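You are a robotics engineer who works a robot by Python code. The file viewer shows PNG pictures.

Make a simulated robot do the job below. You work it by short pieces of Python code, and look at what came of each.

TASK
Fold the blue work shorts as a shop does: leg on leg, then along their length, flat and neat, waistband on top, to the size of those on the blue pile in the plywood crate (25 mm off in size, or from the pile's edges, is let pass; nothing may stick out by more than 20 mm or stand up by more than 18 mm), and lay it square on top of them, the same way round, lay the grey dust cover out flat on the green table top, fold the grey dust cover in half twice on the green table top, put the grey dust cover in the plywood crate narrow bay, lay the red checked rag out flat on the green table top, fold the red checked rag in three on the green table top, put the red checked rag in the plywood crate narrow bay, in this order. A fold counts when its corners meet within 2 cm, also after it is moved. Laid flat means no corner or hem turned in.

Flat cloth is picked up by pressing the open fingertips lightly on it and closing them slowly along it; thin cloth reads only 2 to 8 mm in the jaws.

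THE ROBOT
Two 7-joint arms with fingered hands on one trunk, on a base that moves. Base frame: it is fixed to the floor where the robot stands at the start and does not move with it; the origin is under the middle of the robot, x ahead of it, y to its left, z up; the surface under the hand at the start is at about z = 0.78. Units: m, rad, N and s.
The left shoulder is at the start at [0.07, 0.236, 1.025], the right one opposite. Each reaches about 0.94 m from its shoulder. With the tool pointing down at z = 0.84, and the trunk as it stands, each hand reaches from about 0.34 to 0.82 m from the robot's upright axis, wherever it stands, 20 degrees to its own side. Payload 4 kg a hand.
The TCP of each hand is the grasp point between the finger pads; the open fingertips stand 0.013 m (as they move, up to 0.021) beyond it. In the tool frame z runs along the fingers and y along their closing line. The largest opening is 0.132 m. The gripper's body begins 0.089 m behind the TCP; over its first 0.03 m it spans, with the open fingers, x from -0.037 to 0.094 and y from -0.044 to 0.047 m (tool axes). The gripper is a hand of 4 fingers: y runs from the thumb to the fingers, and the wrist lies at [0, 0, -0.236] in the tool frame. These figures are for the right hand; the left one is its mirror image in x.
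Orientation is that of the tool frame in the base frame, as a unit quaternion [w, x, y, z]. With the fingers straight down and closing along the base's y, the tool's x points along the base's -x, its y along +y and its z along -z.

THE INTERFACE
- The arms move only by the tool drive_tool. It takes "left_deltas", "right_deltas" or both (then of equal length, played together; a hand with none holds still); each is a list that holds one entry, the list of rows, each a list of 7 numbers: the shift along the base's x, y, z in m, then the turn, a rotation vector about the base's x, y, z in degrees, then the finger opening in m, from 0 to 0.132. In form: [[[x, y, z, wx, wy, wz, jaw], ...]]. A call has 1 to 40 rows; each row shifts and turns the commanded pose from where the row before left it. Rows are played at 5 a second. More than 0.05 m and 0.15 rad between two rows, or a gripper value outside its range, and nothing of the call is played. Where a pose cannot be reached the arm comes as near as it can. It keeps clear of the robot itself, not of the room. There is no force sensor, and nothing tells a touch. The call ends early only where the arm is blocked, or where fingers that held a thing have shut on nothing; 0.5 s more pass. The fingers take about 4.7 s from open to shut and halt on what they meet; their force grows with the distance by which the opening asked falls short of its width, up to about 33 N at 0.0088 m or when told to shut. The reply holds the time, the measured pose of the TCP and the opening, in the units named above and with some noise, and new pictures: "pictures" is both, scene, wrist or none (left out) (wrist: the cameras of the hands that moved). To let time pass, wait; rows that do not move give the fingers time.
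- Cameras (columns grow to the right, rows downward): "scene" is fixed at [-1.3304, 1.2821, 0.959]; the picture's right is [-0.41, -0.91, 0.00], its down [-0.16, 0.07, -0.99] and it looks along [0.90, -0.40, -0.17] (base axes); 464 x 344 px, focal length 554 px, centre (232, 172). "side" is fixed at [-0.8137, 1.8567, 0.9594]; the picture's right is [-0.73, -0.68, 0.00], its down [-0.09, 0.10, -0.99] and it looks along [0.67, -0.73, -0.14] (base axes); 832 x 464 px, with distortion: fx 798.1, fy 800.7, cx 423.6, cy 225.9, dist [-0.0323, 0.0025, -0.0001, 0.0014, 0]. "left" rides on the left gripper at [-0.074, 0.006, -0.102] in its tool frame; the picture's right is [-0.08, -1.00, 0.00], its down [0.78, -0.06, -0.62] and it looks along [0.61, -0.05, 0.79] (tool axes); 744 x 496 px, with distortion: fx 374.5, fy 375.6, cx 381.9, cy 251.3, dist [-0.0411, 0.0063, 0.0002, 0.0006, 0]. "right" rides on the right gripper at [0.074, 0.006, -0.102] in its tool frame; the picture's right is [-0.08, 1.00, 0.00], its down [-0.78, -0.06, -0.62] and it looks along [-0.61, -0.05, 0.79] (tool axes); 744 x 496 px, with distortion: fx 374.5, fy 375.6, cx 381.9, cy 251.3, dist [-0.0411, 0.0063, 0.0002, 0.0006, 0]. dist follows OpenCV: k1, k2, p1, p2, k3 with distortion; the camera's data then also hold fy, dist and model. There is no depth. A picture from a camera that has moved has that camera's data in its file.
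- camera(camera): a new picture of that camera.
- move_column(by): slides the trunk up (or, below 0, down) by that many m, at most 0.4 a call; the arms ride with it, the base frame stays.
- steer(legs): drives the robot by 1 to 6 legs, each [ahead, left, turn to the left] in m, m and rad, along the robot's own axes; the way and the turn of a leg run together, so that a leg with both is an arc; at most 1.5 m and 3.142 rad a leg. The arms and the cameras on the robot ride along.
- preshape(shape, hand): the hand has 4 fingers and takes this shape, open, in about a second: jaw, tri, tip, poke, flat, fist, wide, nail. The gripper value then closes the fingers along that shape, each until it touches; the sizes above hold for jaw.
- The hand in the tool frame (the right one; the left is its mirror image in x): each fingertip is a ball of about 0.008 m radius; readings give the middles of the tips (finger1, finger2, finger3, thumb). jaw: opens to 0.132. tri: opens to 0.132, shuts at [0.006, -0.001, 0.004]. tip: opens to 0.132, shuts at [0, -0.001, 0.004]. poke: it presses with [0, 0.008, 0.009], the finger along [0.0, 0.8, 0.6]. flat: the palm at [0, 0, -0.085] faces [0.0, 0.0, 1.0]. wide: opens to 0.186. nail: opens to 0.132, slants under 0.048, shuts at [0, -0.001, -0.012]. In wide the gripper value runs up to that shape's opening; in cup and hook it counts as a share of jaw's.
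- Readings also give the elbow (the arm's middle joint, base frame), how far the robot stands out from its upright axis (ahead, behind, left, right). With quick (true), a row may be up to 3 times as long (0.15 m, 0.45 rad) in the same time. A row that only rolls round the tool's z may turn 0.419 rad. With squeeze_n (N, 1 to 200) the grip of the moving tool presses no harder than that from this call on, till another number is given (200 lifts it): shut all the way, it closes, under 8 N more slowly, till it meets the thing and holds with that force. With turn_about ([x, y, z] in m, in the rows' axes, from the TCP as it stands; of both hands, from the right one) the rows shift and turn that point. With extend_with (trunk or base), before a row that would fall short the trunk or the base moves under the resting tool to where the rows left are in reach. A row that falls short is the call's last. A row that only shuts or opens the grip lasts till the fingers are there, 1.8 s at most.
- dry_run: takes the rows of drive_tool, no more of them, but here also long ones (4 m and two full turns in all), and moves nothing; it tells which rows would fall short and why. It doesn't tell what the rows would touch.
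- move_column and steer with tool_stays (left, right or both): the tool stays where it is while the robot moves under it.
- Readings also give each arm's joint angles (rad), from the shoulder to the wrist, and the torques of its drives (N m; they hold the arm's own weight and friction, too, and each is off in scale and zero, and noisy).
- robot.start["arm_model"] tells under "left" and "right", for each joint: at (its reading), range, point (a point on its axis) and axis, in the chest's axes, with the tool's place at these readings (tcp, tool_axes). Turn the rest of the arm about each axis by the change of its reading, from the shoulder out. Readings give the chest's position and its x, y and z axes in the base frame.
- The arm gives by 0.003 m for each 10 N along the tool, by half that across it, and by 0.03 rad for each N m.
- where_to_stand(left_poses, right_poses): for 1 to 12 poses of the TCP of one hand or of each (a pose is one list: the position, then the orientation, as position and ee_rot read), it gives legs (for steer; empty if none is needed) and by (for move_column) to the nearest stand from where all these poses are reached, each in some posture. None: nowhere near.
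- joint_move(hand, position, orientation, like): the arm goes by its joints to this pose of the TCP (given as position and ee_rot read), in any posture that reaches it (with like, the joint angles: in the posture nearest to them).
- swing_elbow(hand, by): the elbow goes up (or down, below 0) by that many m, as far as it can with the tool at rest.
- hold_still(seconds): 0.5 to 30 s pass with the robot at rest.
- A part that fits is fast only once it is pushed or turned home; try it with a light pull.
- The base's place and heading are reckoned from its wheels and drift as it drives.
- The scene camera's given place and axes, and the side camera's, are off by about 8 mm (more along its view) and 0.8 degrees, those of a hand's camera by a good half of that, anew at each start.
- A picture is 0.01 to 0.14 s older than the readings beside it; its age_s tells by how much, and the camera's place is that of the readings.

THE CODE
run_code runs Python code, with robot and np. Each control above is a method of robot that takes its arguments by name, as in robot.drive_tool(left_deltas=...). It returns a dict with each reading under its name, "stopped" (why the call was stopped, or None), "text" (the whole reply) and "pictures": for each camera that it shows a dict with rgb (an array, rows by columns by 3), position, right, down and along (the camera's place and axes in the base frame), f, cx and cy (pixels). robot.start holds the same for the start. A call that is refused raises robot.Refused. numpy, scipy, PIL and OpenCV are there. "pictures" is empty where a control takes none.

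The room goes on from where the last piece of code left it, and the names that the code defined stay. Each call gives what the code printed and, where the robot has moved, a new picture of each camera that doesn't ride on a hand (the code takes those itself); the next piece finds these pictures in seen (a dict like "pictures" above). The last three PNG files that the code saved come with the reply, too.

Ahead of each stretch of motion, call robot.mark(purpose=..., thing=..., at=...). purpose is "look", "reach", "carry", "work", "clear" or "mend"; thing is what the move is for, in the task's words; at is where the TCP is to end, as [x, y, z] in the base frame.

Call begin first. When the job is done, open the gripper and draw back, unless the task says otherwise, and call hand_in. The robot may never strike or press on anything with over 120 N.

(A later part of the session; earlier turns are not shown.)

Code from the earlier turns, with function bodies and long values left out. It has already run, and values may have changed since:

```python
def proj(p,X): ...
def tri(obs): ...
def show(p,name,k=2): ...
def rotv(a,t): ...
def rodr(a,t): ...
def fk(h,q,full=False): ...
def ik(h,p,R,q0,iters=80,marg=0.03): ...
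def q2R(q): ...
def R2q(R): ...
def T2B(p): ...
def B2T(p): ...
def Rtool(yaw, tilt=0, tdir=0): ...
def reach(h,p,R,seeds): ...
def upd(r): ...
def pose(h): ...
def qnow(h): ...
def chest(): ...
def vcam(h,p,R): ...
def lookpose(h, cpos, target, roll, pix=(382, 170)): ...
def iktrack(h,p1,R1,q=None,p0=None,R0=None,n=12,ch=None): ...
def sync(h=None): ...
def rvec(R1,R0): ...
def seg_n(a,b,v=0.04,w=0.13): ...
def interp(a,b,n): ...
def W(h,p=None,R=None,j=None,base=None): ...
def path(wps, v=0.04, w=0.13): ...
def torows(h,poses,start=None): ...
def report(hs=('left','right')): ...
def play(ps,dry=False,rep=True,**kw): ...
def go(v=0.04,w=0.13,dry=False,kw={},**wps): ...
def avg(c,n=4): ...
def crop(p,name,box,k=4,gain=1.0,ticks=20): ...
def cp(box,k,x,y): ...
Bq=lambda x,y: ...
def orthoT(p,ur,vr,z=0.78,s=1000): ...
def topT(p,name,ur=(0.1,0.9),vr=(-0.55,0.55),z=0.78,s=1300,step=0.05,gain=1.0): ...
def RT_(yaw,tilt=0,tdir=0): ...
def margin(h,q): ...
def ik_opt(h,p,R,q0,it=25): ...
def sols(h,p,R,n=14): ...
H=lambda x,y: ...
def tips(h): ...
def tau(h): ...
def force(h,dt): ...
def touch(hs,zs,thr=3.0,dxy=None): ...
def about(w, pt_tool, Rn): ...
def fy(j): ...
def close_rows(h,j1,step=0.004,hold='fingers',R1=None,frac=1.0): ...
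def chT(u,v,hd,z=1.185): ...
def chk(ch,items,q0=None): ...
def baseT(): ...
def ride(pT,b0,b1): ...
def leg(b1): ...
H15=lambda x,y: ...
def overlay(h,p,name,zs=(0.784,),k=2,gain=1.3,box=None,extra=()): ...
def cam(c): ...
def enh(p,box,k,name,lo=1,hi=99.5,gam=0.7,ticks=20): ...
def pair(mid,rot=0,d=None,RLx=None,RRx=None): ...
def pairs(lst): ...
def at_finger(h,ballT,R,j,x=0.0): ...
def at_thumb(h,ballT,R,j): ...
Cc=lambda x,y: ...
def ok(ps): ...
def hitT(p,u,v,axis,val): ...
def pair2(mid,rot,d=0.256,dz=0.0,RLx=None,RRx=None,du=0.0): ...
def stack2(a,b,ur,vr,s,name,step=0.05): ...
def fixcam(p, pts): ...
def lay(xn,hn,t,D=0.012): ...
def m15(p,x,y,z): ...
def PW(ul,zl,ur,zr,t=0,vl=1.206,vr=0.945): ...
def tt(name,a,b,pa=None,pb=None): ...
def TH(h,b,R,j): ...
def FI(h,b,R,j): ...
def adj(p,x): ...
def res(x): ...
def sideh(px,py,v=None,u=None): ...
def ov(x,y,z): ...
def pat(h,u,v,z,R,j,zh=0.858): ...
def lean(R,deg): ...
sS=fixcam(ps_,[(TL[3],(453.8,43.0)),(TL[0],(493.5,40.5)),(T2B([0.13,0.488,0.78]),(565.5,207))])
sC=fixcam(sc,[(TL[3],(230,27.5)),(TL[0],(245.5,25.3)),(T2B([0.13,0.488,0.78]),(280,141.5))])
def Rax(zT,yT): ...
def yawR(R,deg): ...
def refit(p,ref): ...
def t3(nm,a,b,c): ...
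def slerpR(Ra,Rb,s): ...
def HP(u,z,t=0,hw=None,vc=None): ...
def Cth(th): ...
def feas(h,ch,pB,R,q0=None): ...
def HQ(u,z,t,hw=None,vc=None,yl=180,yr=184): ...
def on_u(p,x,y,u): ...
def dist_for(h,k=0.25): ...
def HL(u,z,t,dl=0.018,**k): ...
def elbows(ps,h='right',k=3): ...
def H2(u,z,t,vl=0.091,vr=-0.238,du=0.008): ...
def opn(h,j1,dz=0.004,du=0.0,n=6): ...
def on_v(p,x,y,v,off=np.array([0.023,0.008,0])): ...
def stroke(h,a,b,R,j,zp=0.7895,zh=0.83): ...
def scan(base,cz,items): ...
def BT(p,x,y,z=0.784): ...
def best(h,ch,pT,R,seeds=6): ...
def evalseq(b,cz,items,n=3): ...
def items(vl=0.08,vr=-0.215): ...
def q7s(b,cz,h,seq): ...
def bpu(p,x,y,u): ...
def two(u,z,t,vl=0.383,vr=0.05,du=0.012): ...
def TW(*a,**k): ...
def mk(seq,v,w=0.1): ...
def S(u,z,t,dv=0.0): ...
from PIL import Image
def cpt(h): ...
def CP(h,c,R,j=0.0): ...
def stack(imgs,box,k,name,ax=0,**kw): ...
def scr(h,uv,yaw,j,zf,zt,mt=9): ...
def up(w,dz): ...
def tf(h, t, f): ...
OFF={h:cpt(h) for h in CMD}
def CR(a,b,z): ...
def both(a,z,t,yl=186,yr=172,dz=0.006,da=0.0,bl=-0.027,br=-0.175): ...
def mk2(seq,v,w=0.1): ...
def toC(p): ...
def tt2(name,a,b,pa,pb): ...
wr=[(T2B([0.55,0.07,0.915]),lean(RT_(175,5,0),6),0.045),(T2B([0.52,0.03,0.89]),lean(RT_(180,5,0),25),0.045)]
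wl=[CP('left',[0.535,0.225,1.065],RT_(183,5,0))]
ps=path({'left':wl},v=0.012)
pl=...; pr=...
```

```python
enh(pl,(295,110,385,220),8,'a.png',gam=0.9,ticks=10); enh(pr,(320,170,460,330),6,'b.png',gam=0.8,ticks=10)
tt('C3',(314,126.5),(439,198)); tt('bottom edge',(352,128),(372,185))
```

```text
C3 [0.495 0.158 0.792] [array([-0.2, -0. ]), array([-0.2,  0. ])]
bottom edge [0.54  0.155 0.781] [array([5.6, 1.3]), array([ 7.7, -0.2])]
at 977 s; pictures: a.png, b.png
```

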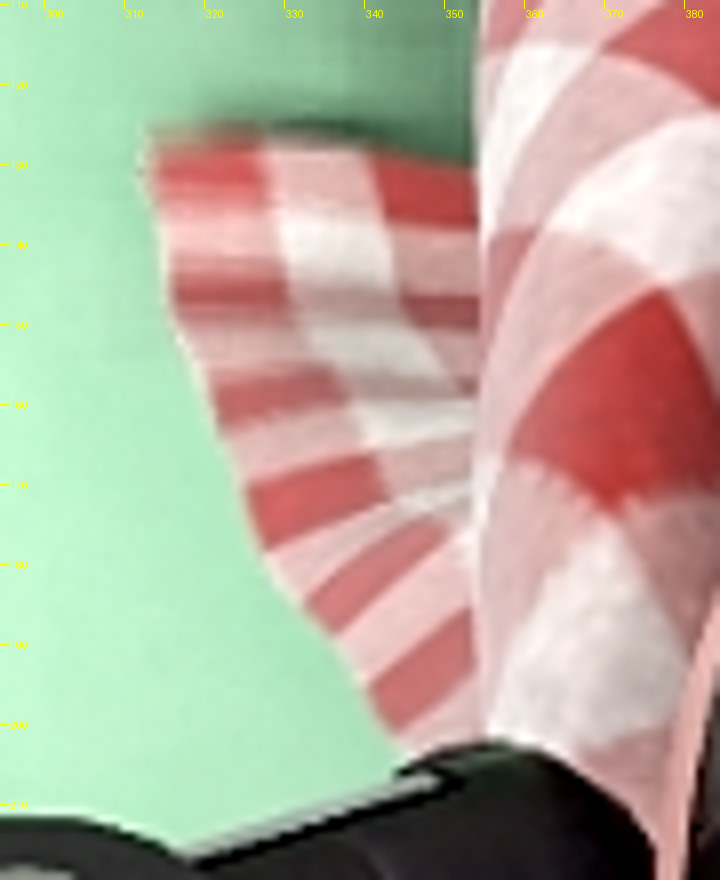

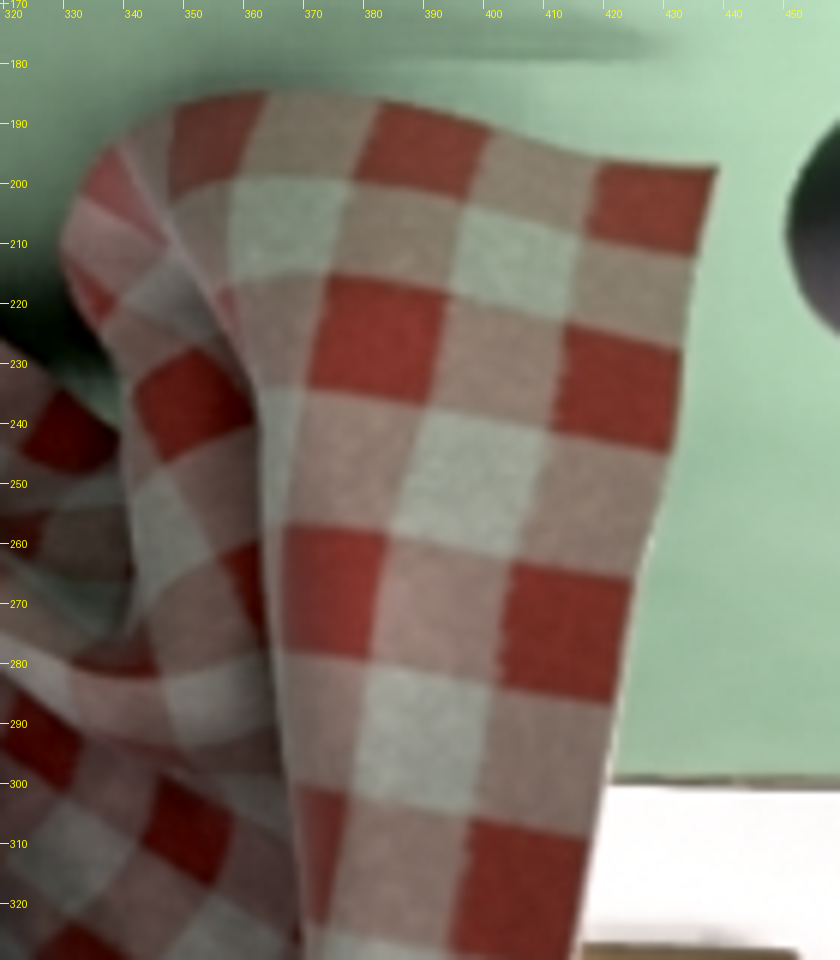

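```python
RG=RT_(90,50,0)
wl=[CP('left',[0.535,0.223,1.08],RT_(183,5,0)),CP('left',[0.535,0.22,1.093],RT_(183,5,0))]
wr=[(T2B([0.45,0.07,0.885]),lean(RT_(135,25,0),14),0.045),(T2B([0.455,0.155,0.86]),RG,0.045)]
ps=path({'left':wl,'right':wr},v=0.02,w=0.13); print(len(ps['left']),elbows(ps))
scan((-0.02,0.09,0),1.236,{'right':[([0.455,0.155,0.86],RG),([0.508,0.16,0.835],RG)]})
ok(ps)
```

```text
14 [-0.332 -0.288 -0.193 -0.056  0.001]
(-0.02, 0.09, 0) 1.236 
    r ['0.000/0.27/-0.20', '0.000/0.43/-0.20']
every row is in reach
left fingertips at the last pose, as now bent (base frame): [[0.4, 0.323, 1.086], [0.473, 0.318, 1.092], [0.41, 0.278, 1.085], [0.489, 0.322, 1.095]]
right fingertips at the last pose, as now bent (base frame): [[0.372, 0.336, 0.851], [0.414, 0.272, 0.857], [0.404, 0.338, 0.884], [0.425, 0.209, 0.858]]
at 977 s; pictures: scene, side
```

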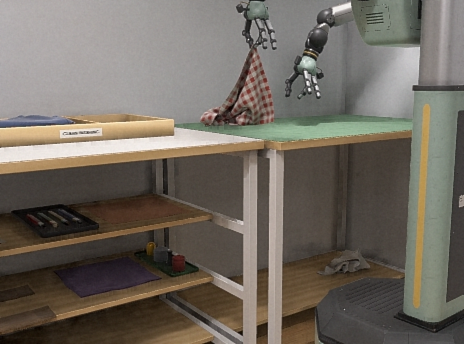

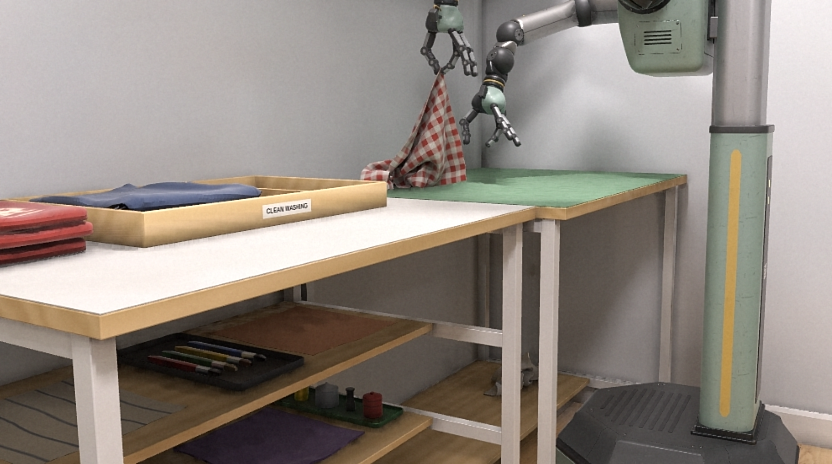

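```python
robot.mark(purpose='reach',thing='red checked rag',at=[float(x) for x in T2B([0.508,0.16,0.835])])
play(ps)
pl=avg('left',3); pr=avg('right',3); ps_=refit(avg('side',4),sS)
Image.fromarray(np.hstack([pl['rgb'],pr['rgb']])).save('b.png'); enh(ps_,(350,50,530,200),6,'a.png',gam=0.9)
```

```text
left pos [0.4793 0.3202 1.0964] T [0.5328 0.2201 1.0964] err [0. 0. 1.] roterr [-0.2 -0.1 -0.2] jaw 0.0068 q [ 2.29  0.4  -2.09  1.7  -1.25  0.54 -0.28] elbowT [0.3  0.43 1.44]
right pos [0.4158 0.2395 0.861 ] T [0.4547 0.1534 0.861 ] err [-0.  -1.7  1. ] roterr [-0.4  0.1  0.8] jaw 0.0454 q [ 1.74 -0.4  -2.24  1.89 -1.46 -0.71  2.46] elbowT [0.35 0.01 1.27]
t 980.5 base [-0.0422, 0.0819, 0.192] chest [-0.0391, 0.0846, 1.2353]
at 981 s; pictures: scene, side, b.png, a.png
```

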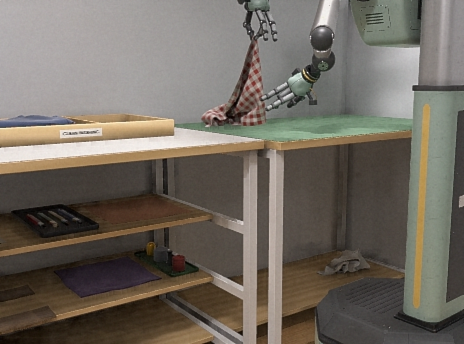

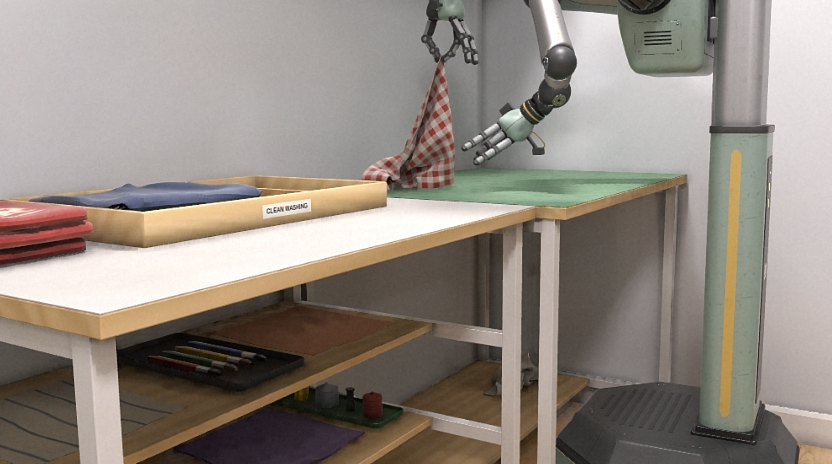

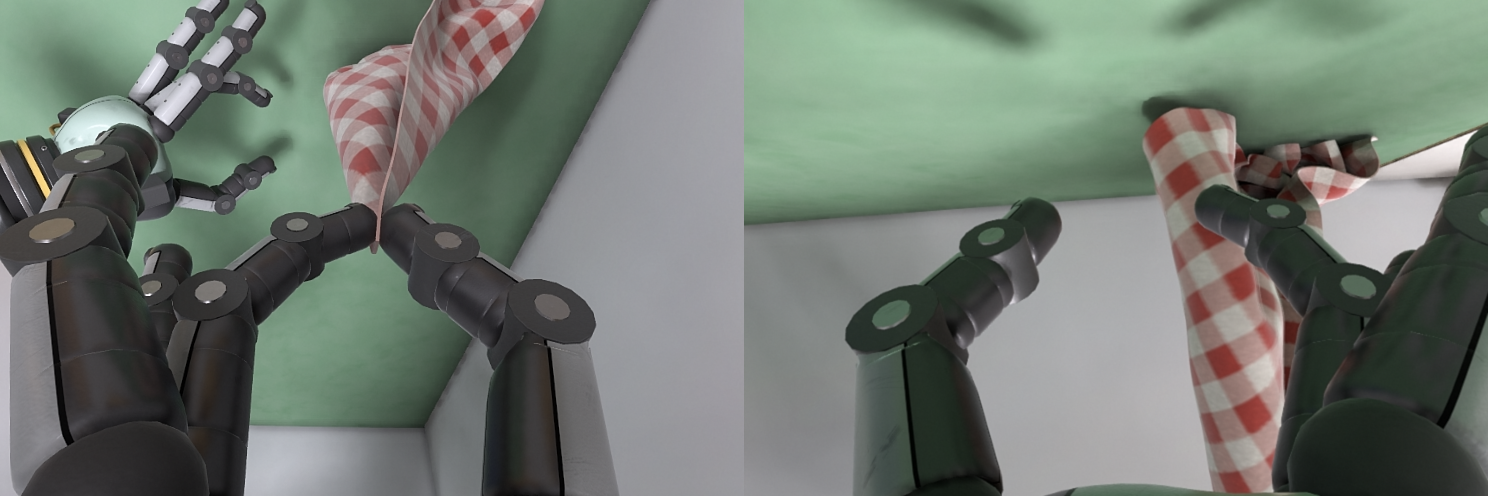

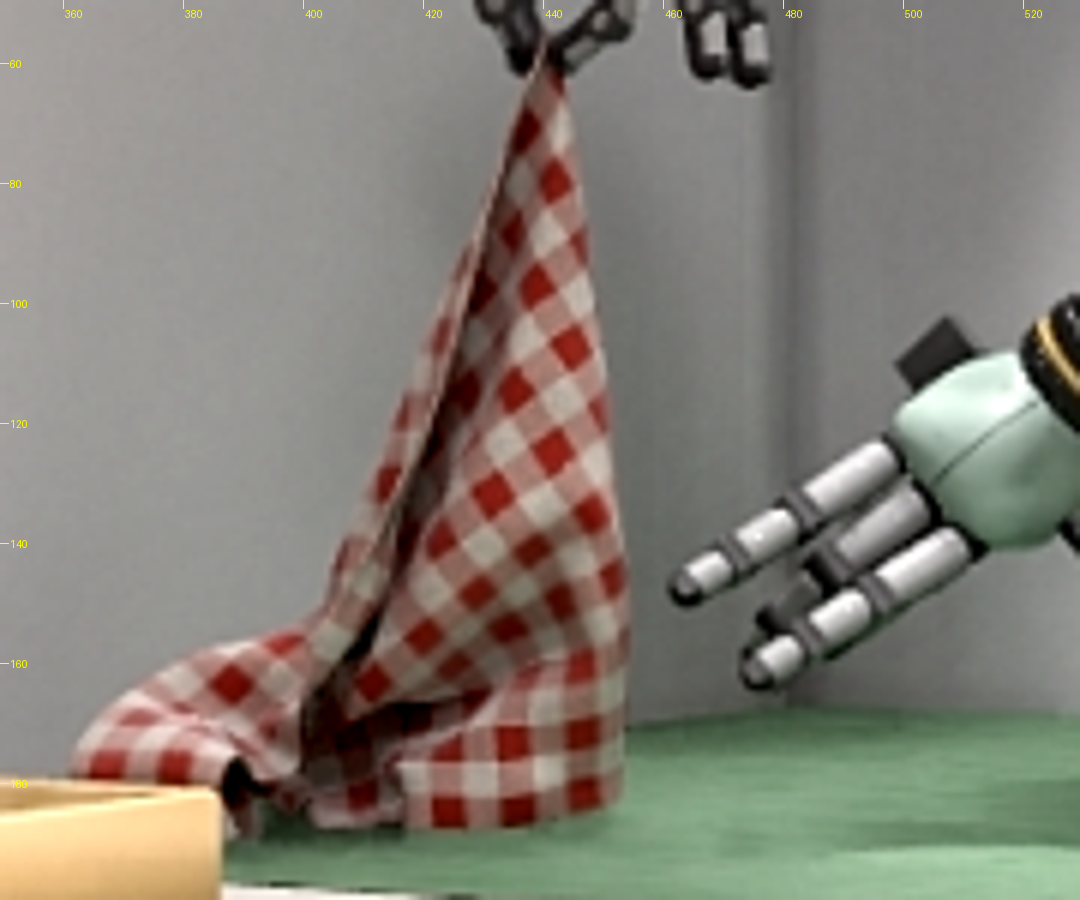

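```python
RG2=lean(RT_(175,5,0),45)
wl=[CP('left',[0.535,0.225,1.098],RT_(150,5,0)),CP('left',[0.535,0.235,1.103],RT_(115,5,0))]
wr=[(T2B([0.455,0.10,0.87]),lean(RT_(130,25,0),22),0.045),(T2B([0.51,0.07,0.87]),RG2,0.045)]
ps=path({'left':wl,'right':wr},v=0.02,w=0.11); print(len(ps['left']),elbows(ps))
if ok(ps):
    play(ps)
    pl=avg('left',3); pr=avg('right',3); ps_=refit(avg('side',4),sS); pc_=refit(avg('scene',4),sC)
    Image.fromarray(np.hstack([pl['rgb'],pr['rgb']])).save('b.png'); enh(ps_,(350,50,530,200),6,'a.png',gam=0.9)
```

```text
15 [-0.116 -0.256 -0.334 -0.366 -0.364 -0.364]
every row is in reach
left fingertips at the last pose, as now bent (base frame): [[0.451, 0.412, 1.102], [0.474, 0.342, 1.102], [0.414, 0.386, 1.097], [0.484, 0.328, 1.104]]
right fingertips at the last pose, as now bent (base frame): [[0.387, 0.133, 0.863], [0.455, 0.168, 0.867], [0.388, 0.168, 0.894], [0.519, 0.172, 0.868]]
left pos [0.4786 0.3363 1.1057] T [0.5352 0.236  1.1057] err [ 1.3 -0.7  0.2] roterr [ 0.1  0.1 -0. ] jaw 0.0045 q [ 2.38  0.39 -2.22  1.71 -1.15  0.61 -1.47] elbowT [0.29 0.43 1.46]
right pos [0.4867 0.167  0.8703] T [0.51   0.0684 0.8703] err [ 0.3 -1.6  0.3] roterr [-0.1  0.2  0.8] jaw 0.0454 q [ 1.67  0.67 -2.2   1.79 -0.26  0.24 -0.3 ] elbowT [ 0.33 -0.34  1.25]
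t 986.0 base [-0.0422, 0.0819, 0.192] chest [-0.0383, 0.0831, 1.2372]
at 987 s; pictures: scene, side, b.png, a.png
```

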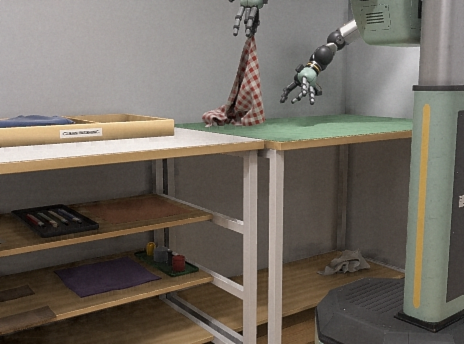

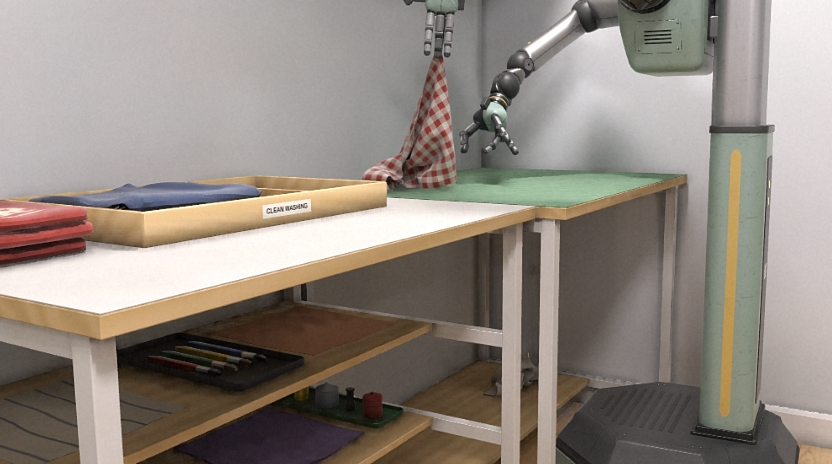

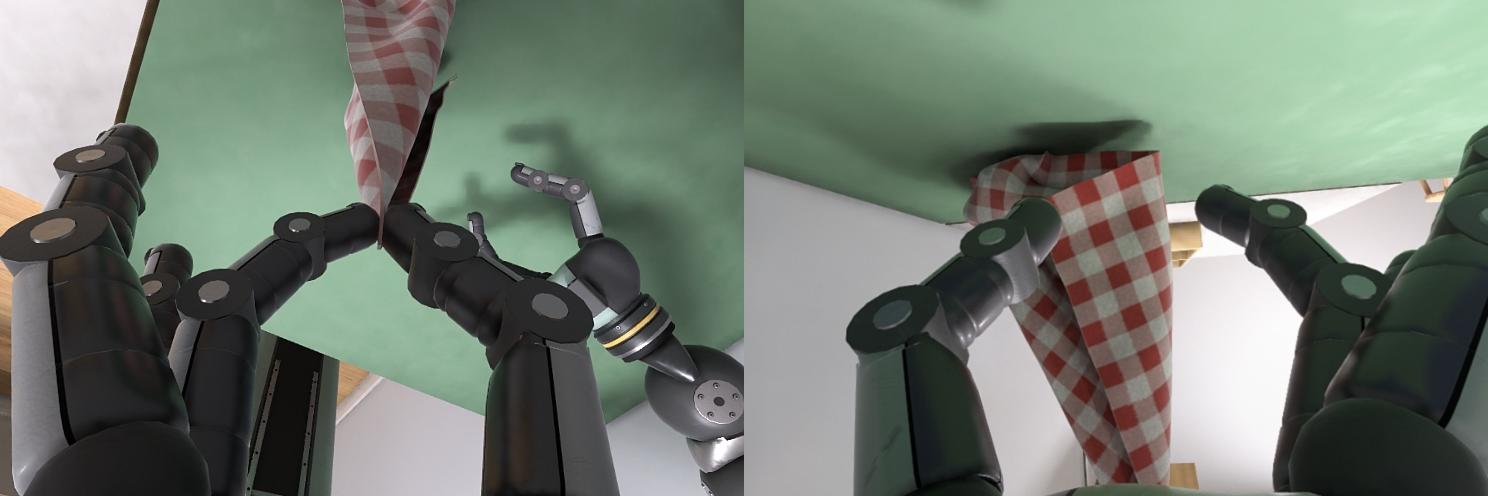

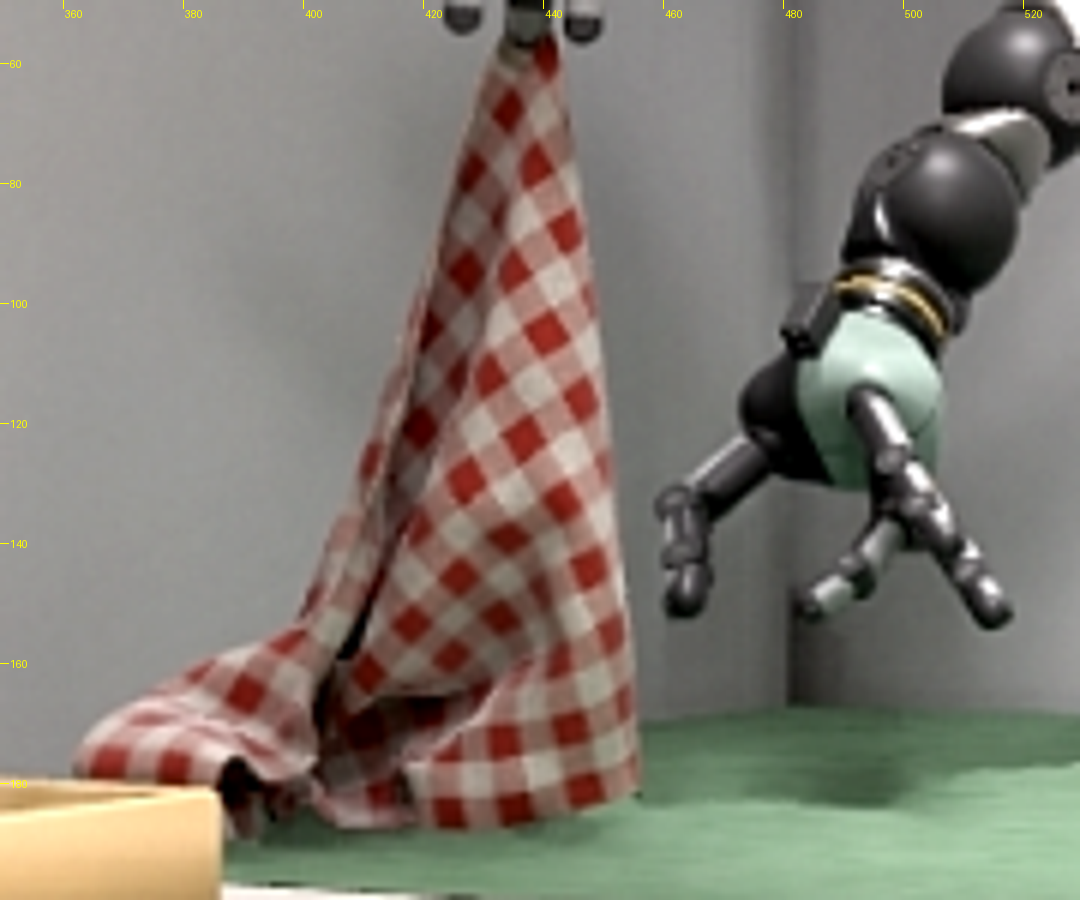

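```python
scan((-0.02,0.09,0),1.236,{'left':[([0.52,0.26,1.2],RT_(115,10,0)),([0.52,0.27,1.32],RT_(115,20,0))],'right':[([0.50,0.09,1.0],lean(RT_(180,5,0),55)),([0.50,0.2,1.02],lean(RT_(180,5,0),55))]})
wl=[CP('left',[0.53,0.25,1.2],RT_(115,10,0)),CP('left',[0.52,0.27,1.30],RT_(115,18,0))]
wr=[(T2B([0.505,0.07,0.93]),lean(RT_(178,5,0),48),0.045),(T2B([0.50,0.08,1.0]),lean(RT_(180,5,0),52),0.045)]
ps=path({'left':wl,'right':wr},v=0.018,w=0.11); print(len(ps['left']),elbows(ps))
if ok(ps):
    robot.mark(purpose='work',thing='red checked rag',at=[float(x) for x in ps['left'][-1][0]])
    play(ps); upd(robot.hold_still(seconds=1.0))
    pl=avg('left',2); pr=avg('right',2); ps_=refit(avg('side',3),sS); pc_=refit(avg('scene',3),sC)
    Image.fromarray(np.hstack([pl['rgb'],pr['rgb']])).save('b.png'); enh(ps_,(350,0,530,200),5,'a.png',gam=0.9)
```

```text
(-0.02, 0.09, 0) 1.236 
    l ['0.000/0.24', '0.000/0.15']
    r ['0.000/0.57/-0.39', '0.000/0.65/-0.31']
12 [-0.373 -0.381 -0.387 -0.391 -0.391]
every row is in reach
left fingertips at the last pose, as now bent (base frame): [[0.43, 0.444, 1.296], [0.454, 0.373, 1.299], [0.396, 0.418, 1.282], [0.463, 0.36, 1.301]]
right fingertips at the last pose, as now bent (base frame): [[0.378, 0.137, 0.985], [0.444, 0.175, 0.996], [0.376, 0.168, 1.02], [0.507, 0.182, 1.001]]
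left pos [0.4562 0.3674 1.3026] T [0.5193 0.2709 1.3026] err [ 1.  -0.8  0.4] roterr [ 0.  -0.1 -0.1] jaw 0.0043 q [ 2.75  0.43 -2.2   1.63 -1.34  0.75 -1.67] elbowT [0.18 0.45 1.53]
right pos [0.4747 0.1746 1.0017] T [0.4997 0.0782 1.0017] err [ 0.1 -1.8  1.7] roterr [-0.3  0.1  0.7] jaw 0.0454 q [ 1.84  0.81 -2.07  1.96 -0.33  0.32 -0.25] elbowT [ 0.3  -0.38  1.29]
t 990.4 base [-0.0422, 0.0819, 0.192] chest [-0.039, 0.083, 1.2365]
at 992 s; pictures: scene, side, b.png, a.png
```

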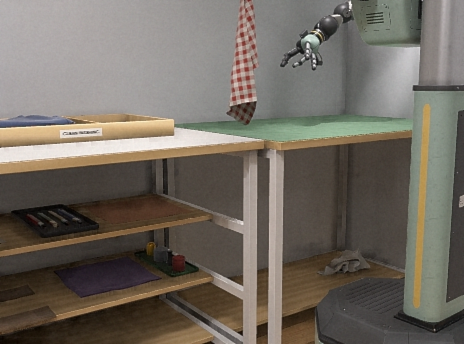

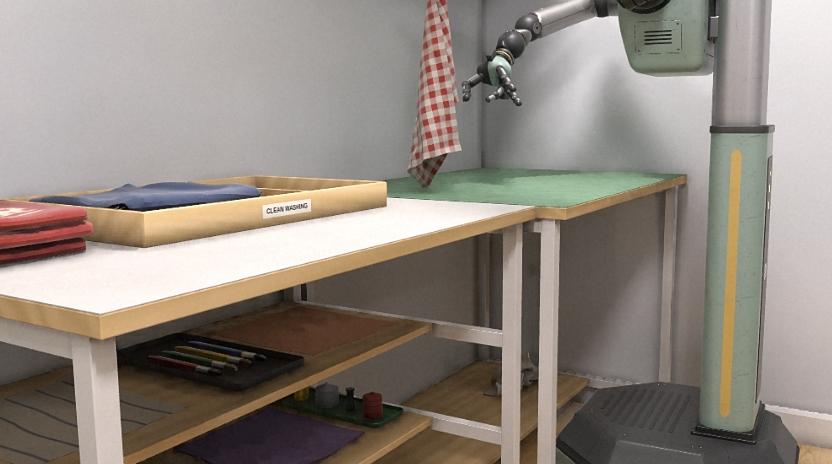

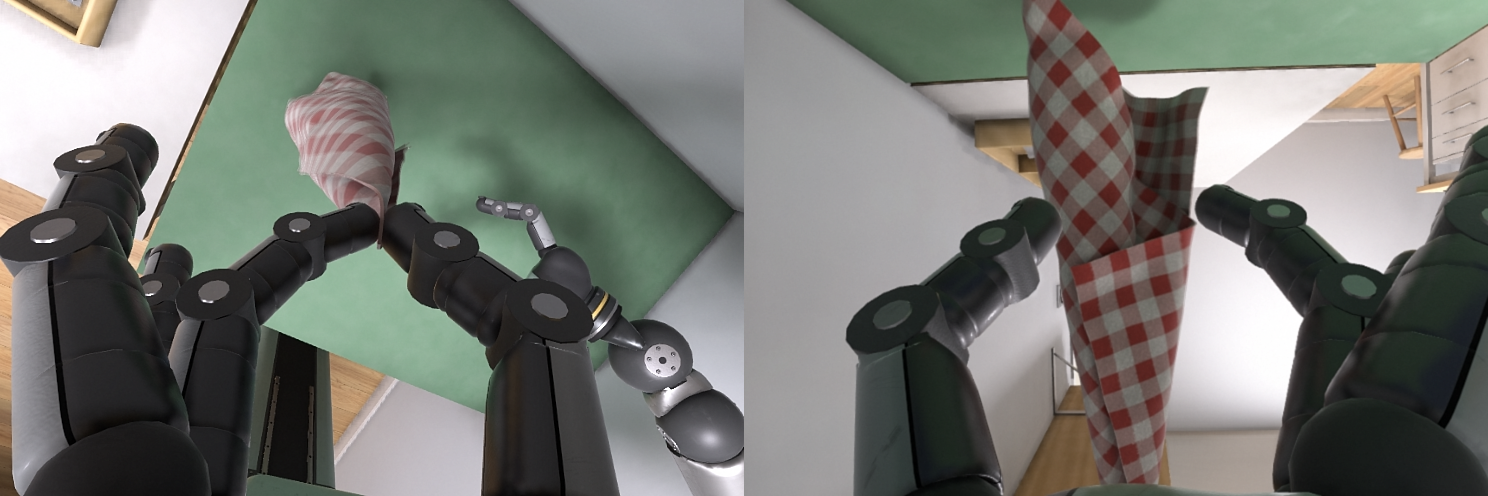

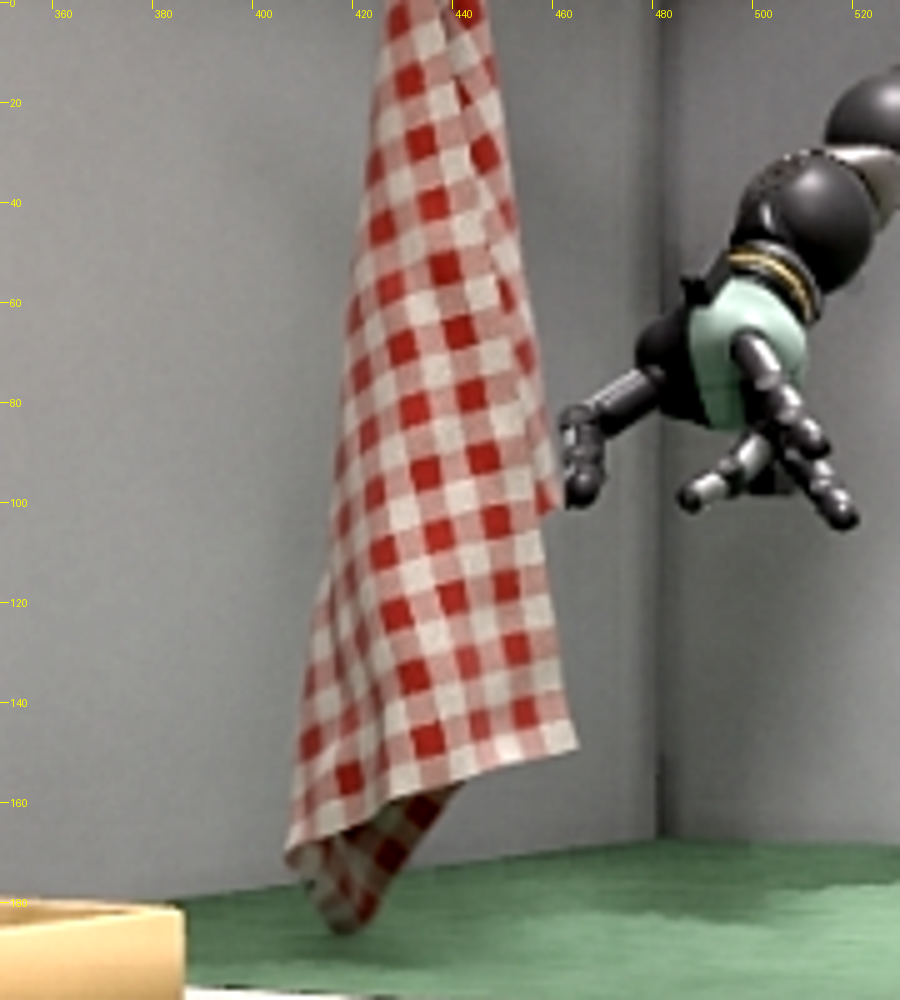

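```python
wl=[CP('left',[0.505,0.27,1.318],RT_(62,18,0))]
wr=[(T2B([0.52,0.10,1.045]),rodr(np.array([0,0,1.]),np.radians(18))@lean(RT_(180,0,0),52),0.045)]
ps=path({'left':wl,'right':wr},v=0.018,w=0.09); print(len(ps['left']),elbows(ps))
if ok(ps):
    play(ps); upd(robot.hold_still(seconds=1.5))
    pl=avg('left',2); pr=avg('right',2); ps_=refit(avg('side',3),sS); pc_=refit(avg('scene',3),sC)
    Image.fromarray(np.hstack([pl['rgb'],pr['rgb']])).save('b.png'); enh(ps_,(350,0,530,200),5,'a.png',gam=0.9)
```

```text
11 [-0.375 -0.357 -0.335 -0.317]
every row is in reach
left fingertips at the last pose, as now bent (base frame): [[0.486, 0.432, 1.336], [0.446, 0.37, 1.319], [0.444, 0.446, 1.322], [0.442, 0.355, 1.317]]
right fingertips at the last pose, as now bent (base frame): [[0.414, 0.126, 1.036], [0.461, 0.186, 1.043], [0.402, 0.155, 1.07], [0.517, 0.217, 1.044]]
left pos [0.4423 0.3646 1.321 ] T [0.5052 0.2709 1.321 ] err [ 0.1 -0.9  0.2] roterr [-0.1 -0.1  0.1] jaw 0.004 q [ 2.88  0.37 -2.34  1.66 -1.21  0.87 -2.55] elbowT [0.15 0.43 1.55]
right pos [0.4896 0.1977 1.0466] T [0.5188 0.0979 1.0466] err [-0.7 -2.3  1.6] roterr [-0.2 -0.2  0.3] jaw 0.0454 q [ 1.91  0.57 -2.09  1.59 -0.39  0.86 -0.4 ] elbowT [ 0.34 -0.31  1.32]
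t 999.3 base [-0.0422, 0.0819, 0.192] chest [-0.0389, 0.0831, 1.2368]
at 1002 s; pictures: scene, side, b.png, a.png
```

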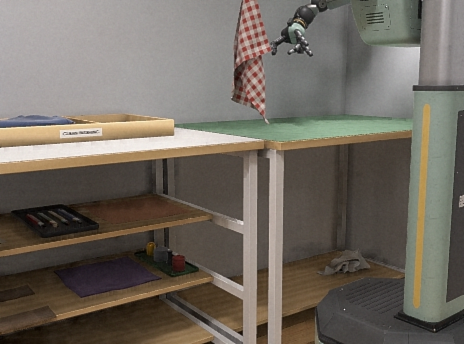

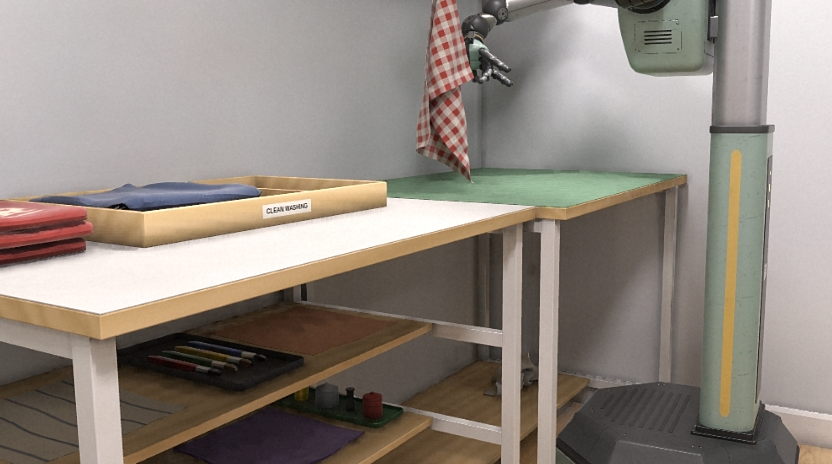

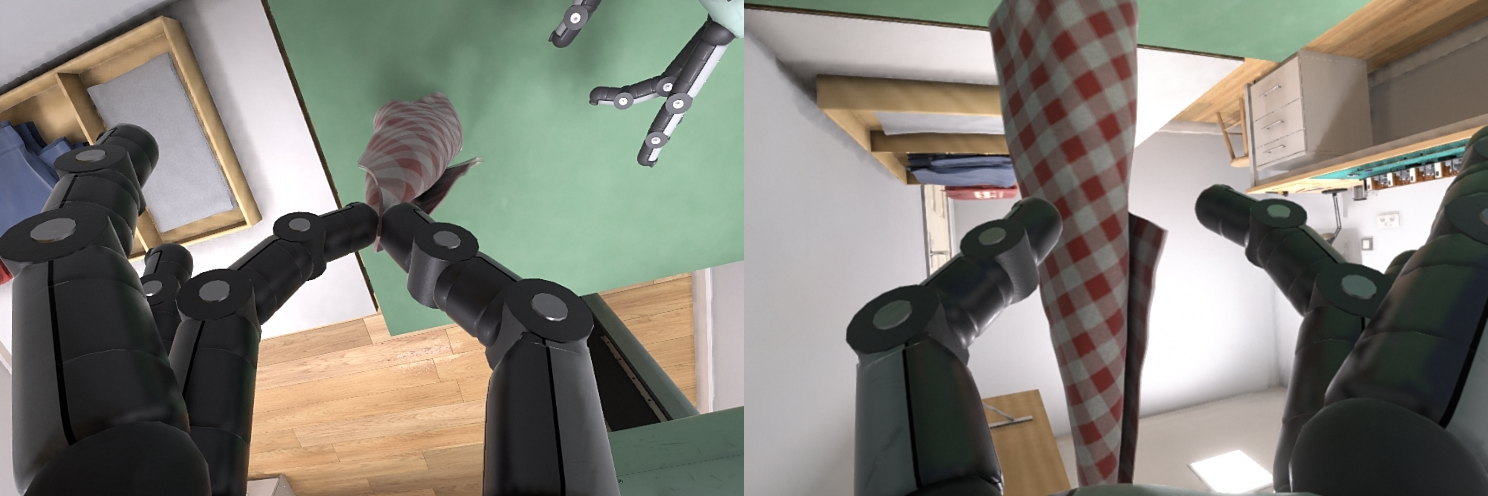

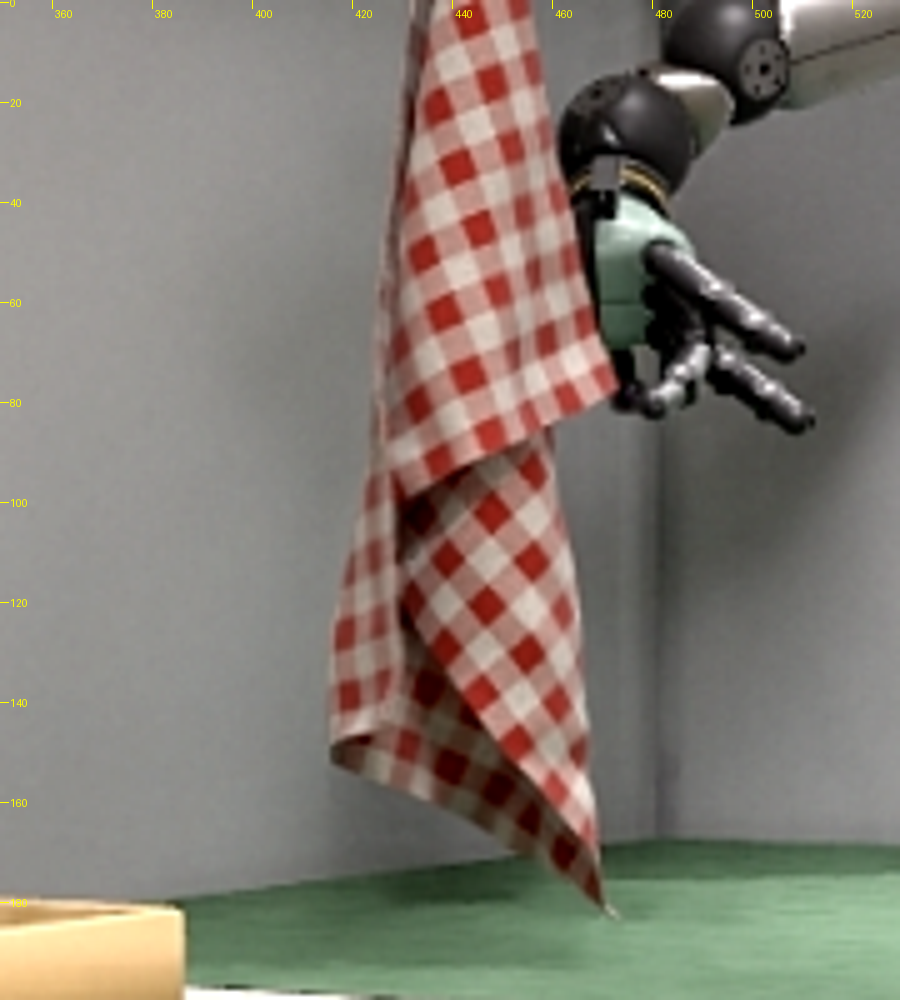

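```python
upd(robot.hold_still(seconds=2.0))
fr=[(cam('left'),cam('right')) for _ in range(4)]
Image.fromarray(np.vstack([np.hstack([np.array(Image.fromarray(a['rgb']).crop((400,110,520,230)).resize((360,360))) for a,b in fr]),np.hstack([np.array(Image.fromarray(b['rgb']).crop((350,180,470,300)).resize((360,360))) for a,b in fr])])).save('b.png')
pl,pr=fr[-1]; enh(pl,(400,110,520,230),7,'a.png',gam=0.8,ticks=10); enh(pr,(350,180,470,300),7,'c.png',gam=0.7,ticks=10)
```

```text
at 1005 s; pictures: scene, side, b.png, a.png, c.png
```

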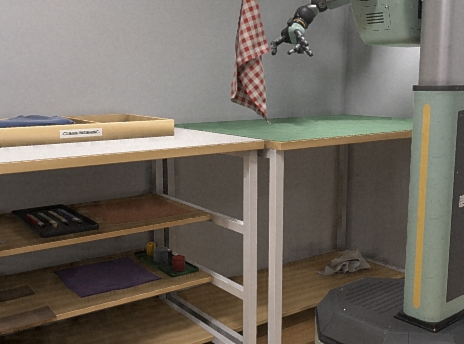

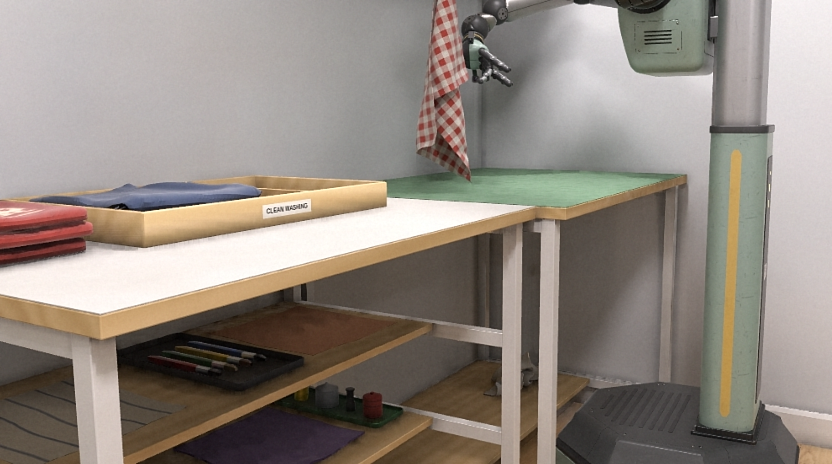

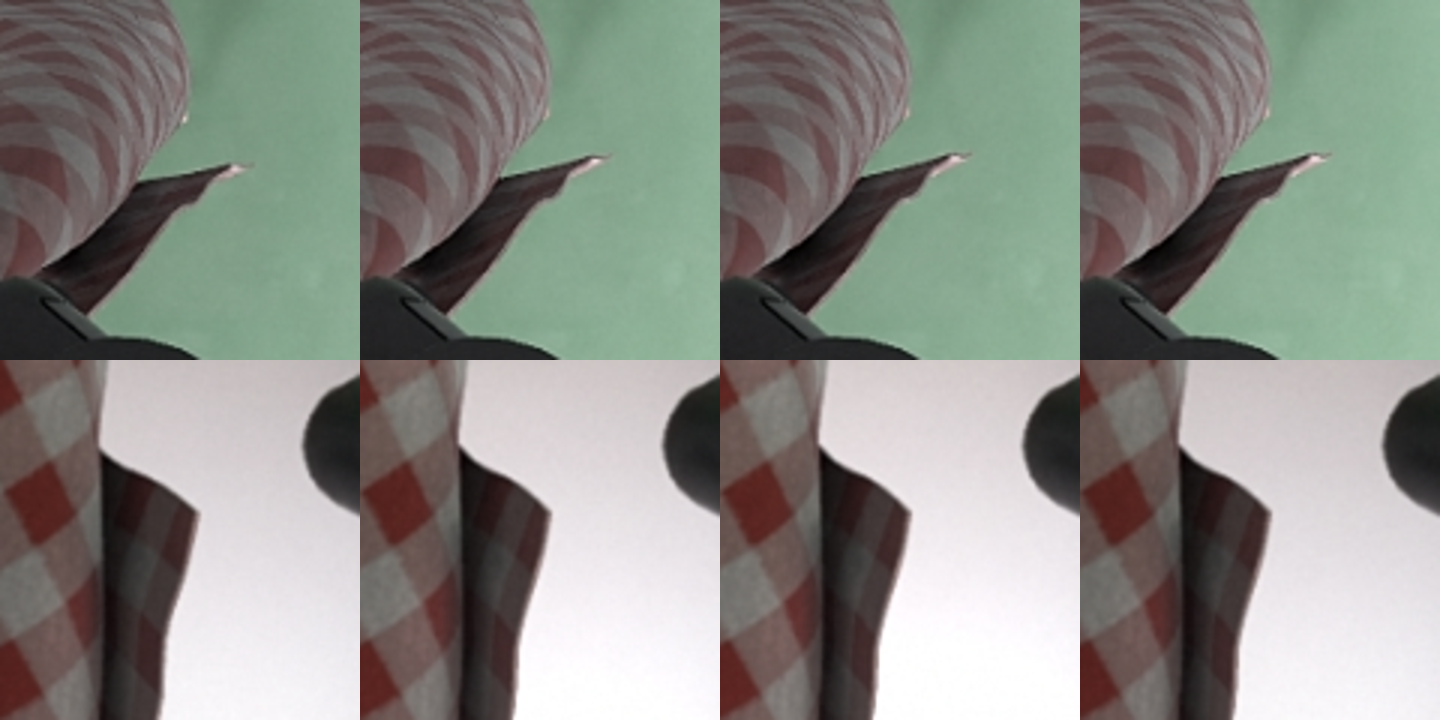

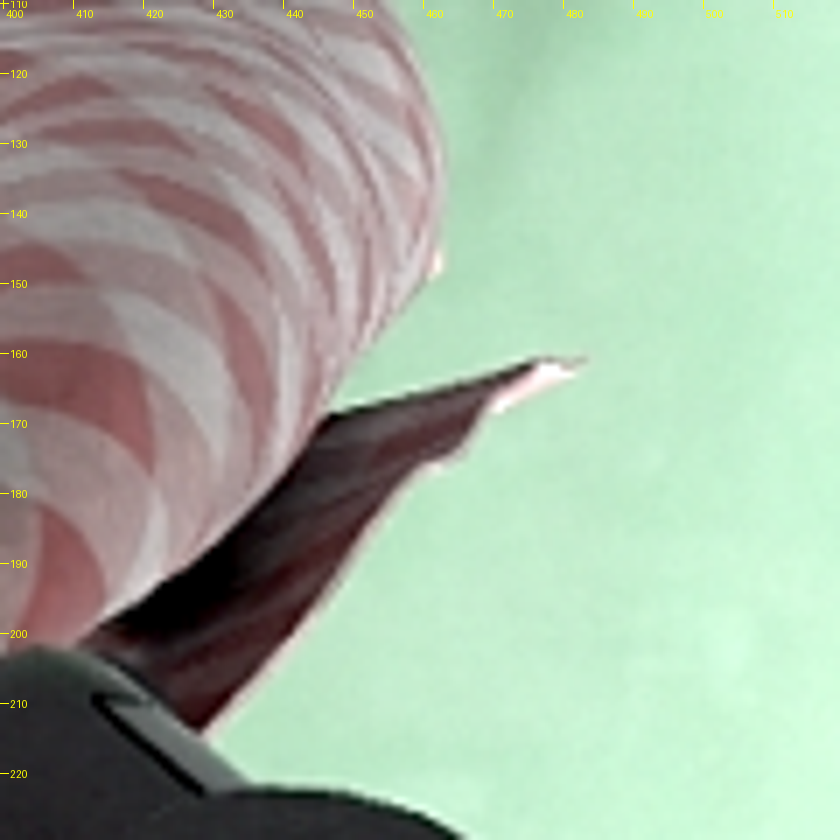

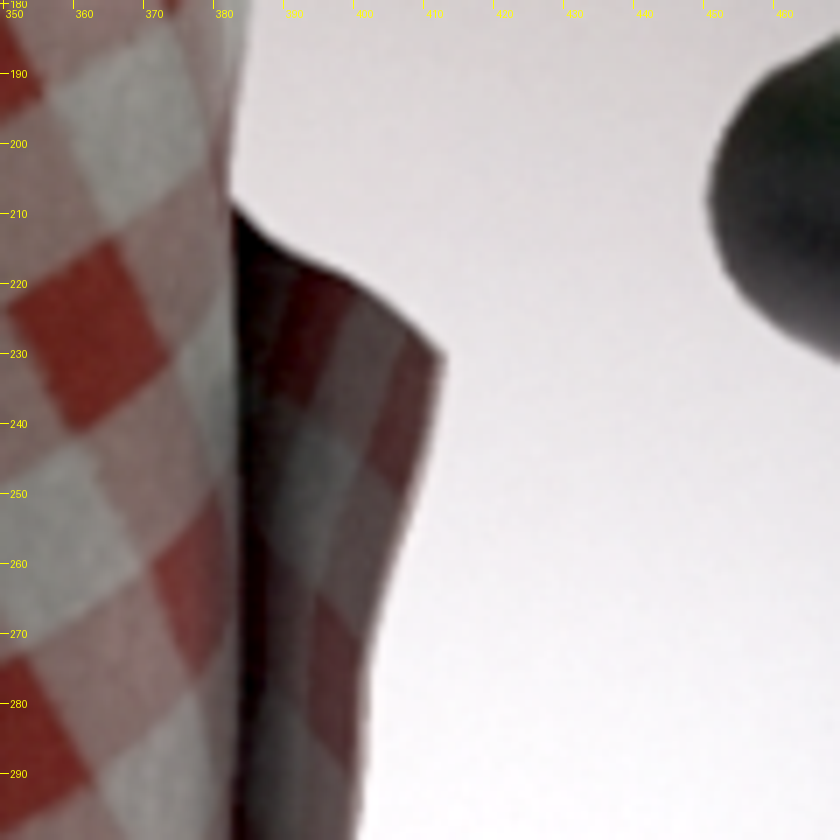

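```python
X=tt('C3',(483,161),(413,230.5))
print('bottom edge',BT(pl,460,165,1.04),BT(pl,446,169,1.035),'cone side',BT(pl,440,178,1.08),BT(pl,452,157,1.0),BT(pl,462,135,0.95))
print('cam',B2T(pr['position']), [np.round(B2T(x),3) for x in tips('right')])
ps_=refit(avg('side',3),sS); enh(ps_,(420,30,500,110),10,'a.png',gam=0.9,ticks=10); print(proj(ps_,X))
```

```text
C3 [0.466 0.21  1.043] [array([-0.5, -0.6]), array([1.2, 0.2])]
bottom edge [0.469 0.232 1.04 ] [0.469 0.247 1.035] cone side [0.471 0.254 1.08 ] [0.474 0.237 1.   ] [0.488 0.216 0.95 ]
cam [ 0.5534 -0.0234  1.0566] [array([0.429, 0.043, 1.036]), array([0.488, 0.093, 1.042]), array([0.423, 0.074, 1.069]), array([0.549, 0.111, 1.043])]
[476.2982  79.9174]
at 1005 s; pictures: a.png
```

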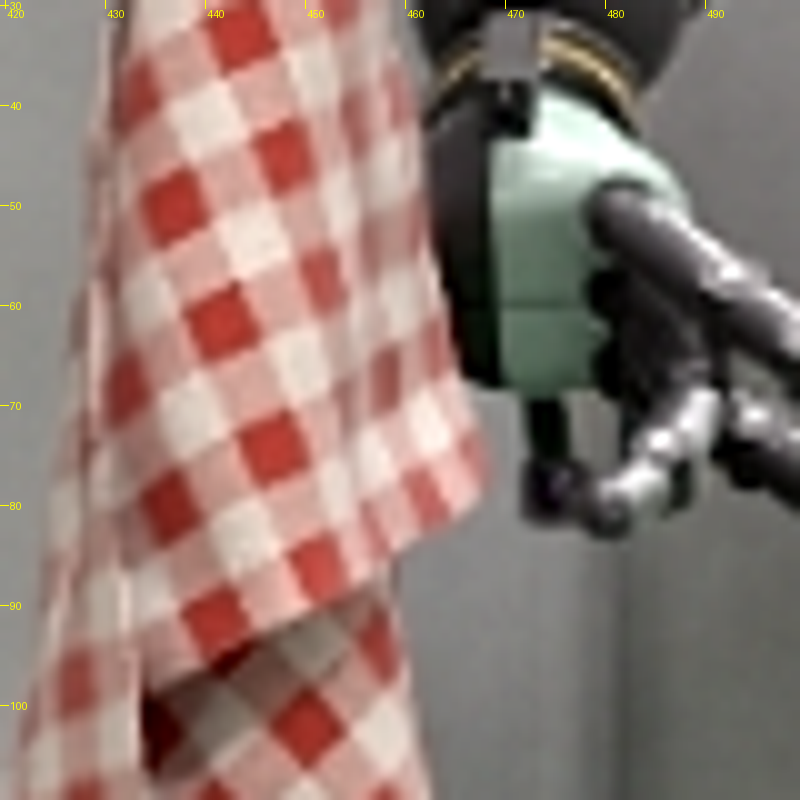

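```python
RG3=lean(RT_(180,0,0),62)
def MID(h,c,R,j): return (T2B(c)-R@np.array([0,-0.001,0.005]),R,j)
ps=path({'right':[MID('right',[0.472,0.15,1.055],RG3,0.03),MID('right',[0.467,0.187,1.055],RG3,0.026)]},v=[0.018,0.012]); print(elbows(ps))
if ok(ps):
    robot.mark(purpose='reach',thing='red checked rag',at=[float(x) for x in T2B([0.468,0.226,1.052])])
    play(ps)
    pl=avg('left',2); pr=avg('right',2)
    Image.fromarray(np.hstack([pl['rgb'],pr['rgb']])).save('b.png')
```

```text
[-0.364 -0.361 -0.348]
every row is in reach
right fingertips at the last pose, as now bent (base frame): [[0.326, 0.226, 1.044], [0.39, 0.267, 1.056], [0.325, 0.251, 1.083], [0.453, 0.278, 1.057]]
right pos [0.4209 0.2687 1.059 ] T [0.4654 0.181  1.059 ] err [-0.3 -1.7  1.7] roterr [-0.3  0.   0.5] jaw 0.0247 q [ 1.77  0.68 -1.92  1.97 -0.23  0.29 -0.1 ] elbowT [ 0.33 -0.34  1.28]
t 1007.4 base [-0.0421, 0.0819, 0.192] chest [-0.0391, 0.0831, 1.2365]
at 1008 s; pictures: scene, side, b.png
```

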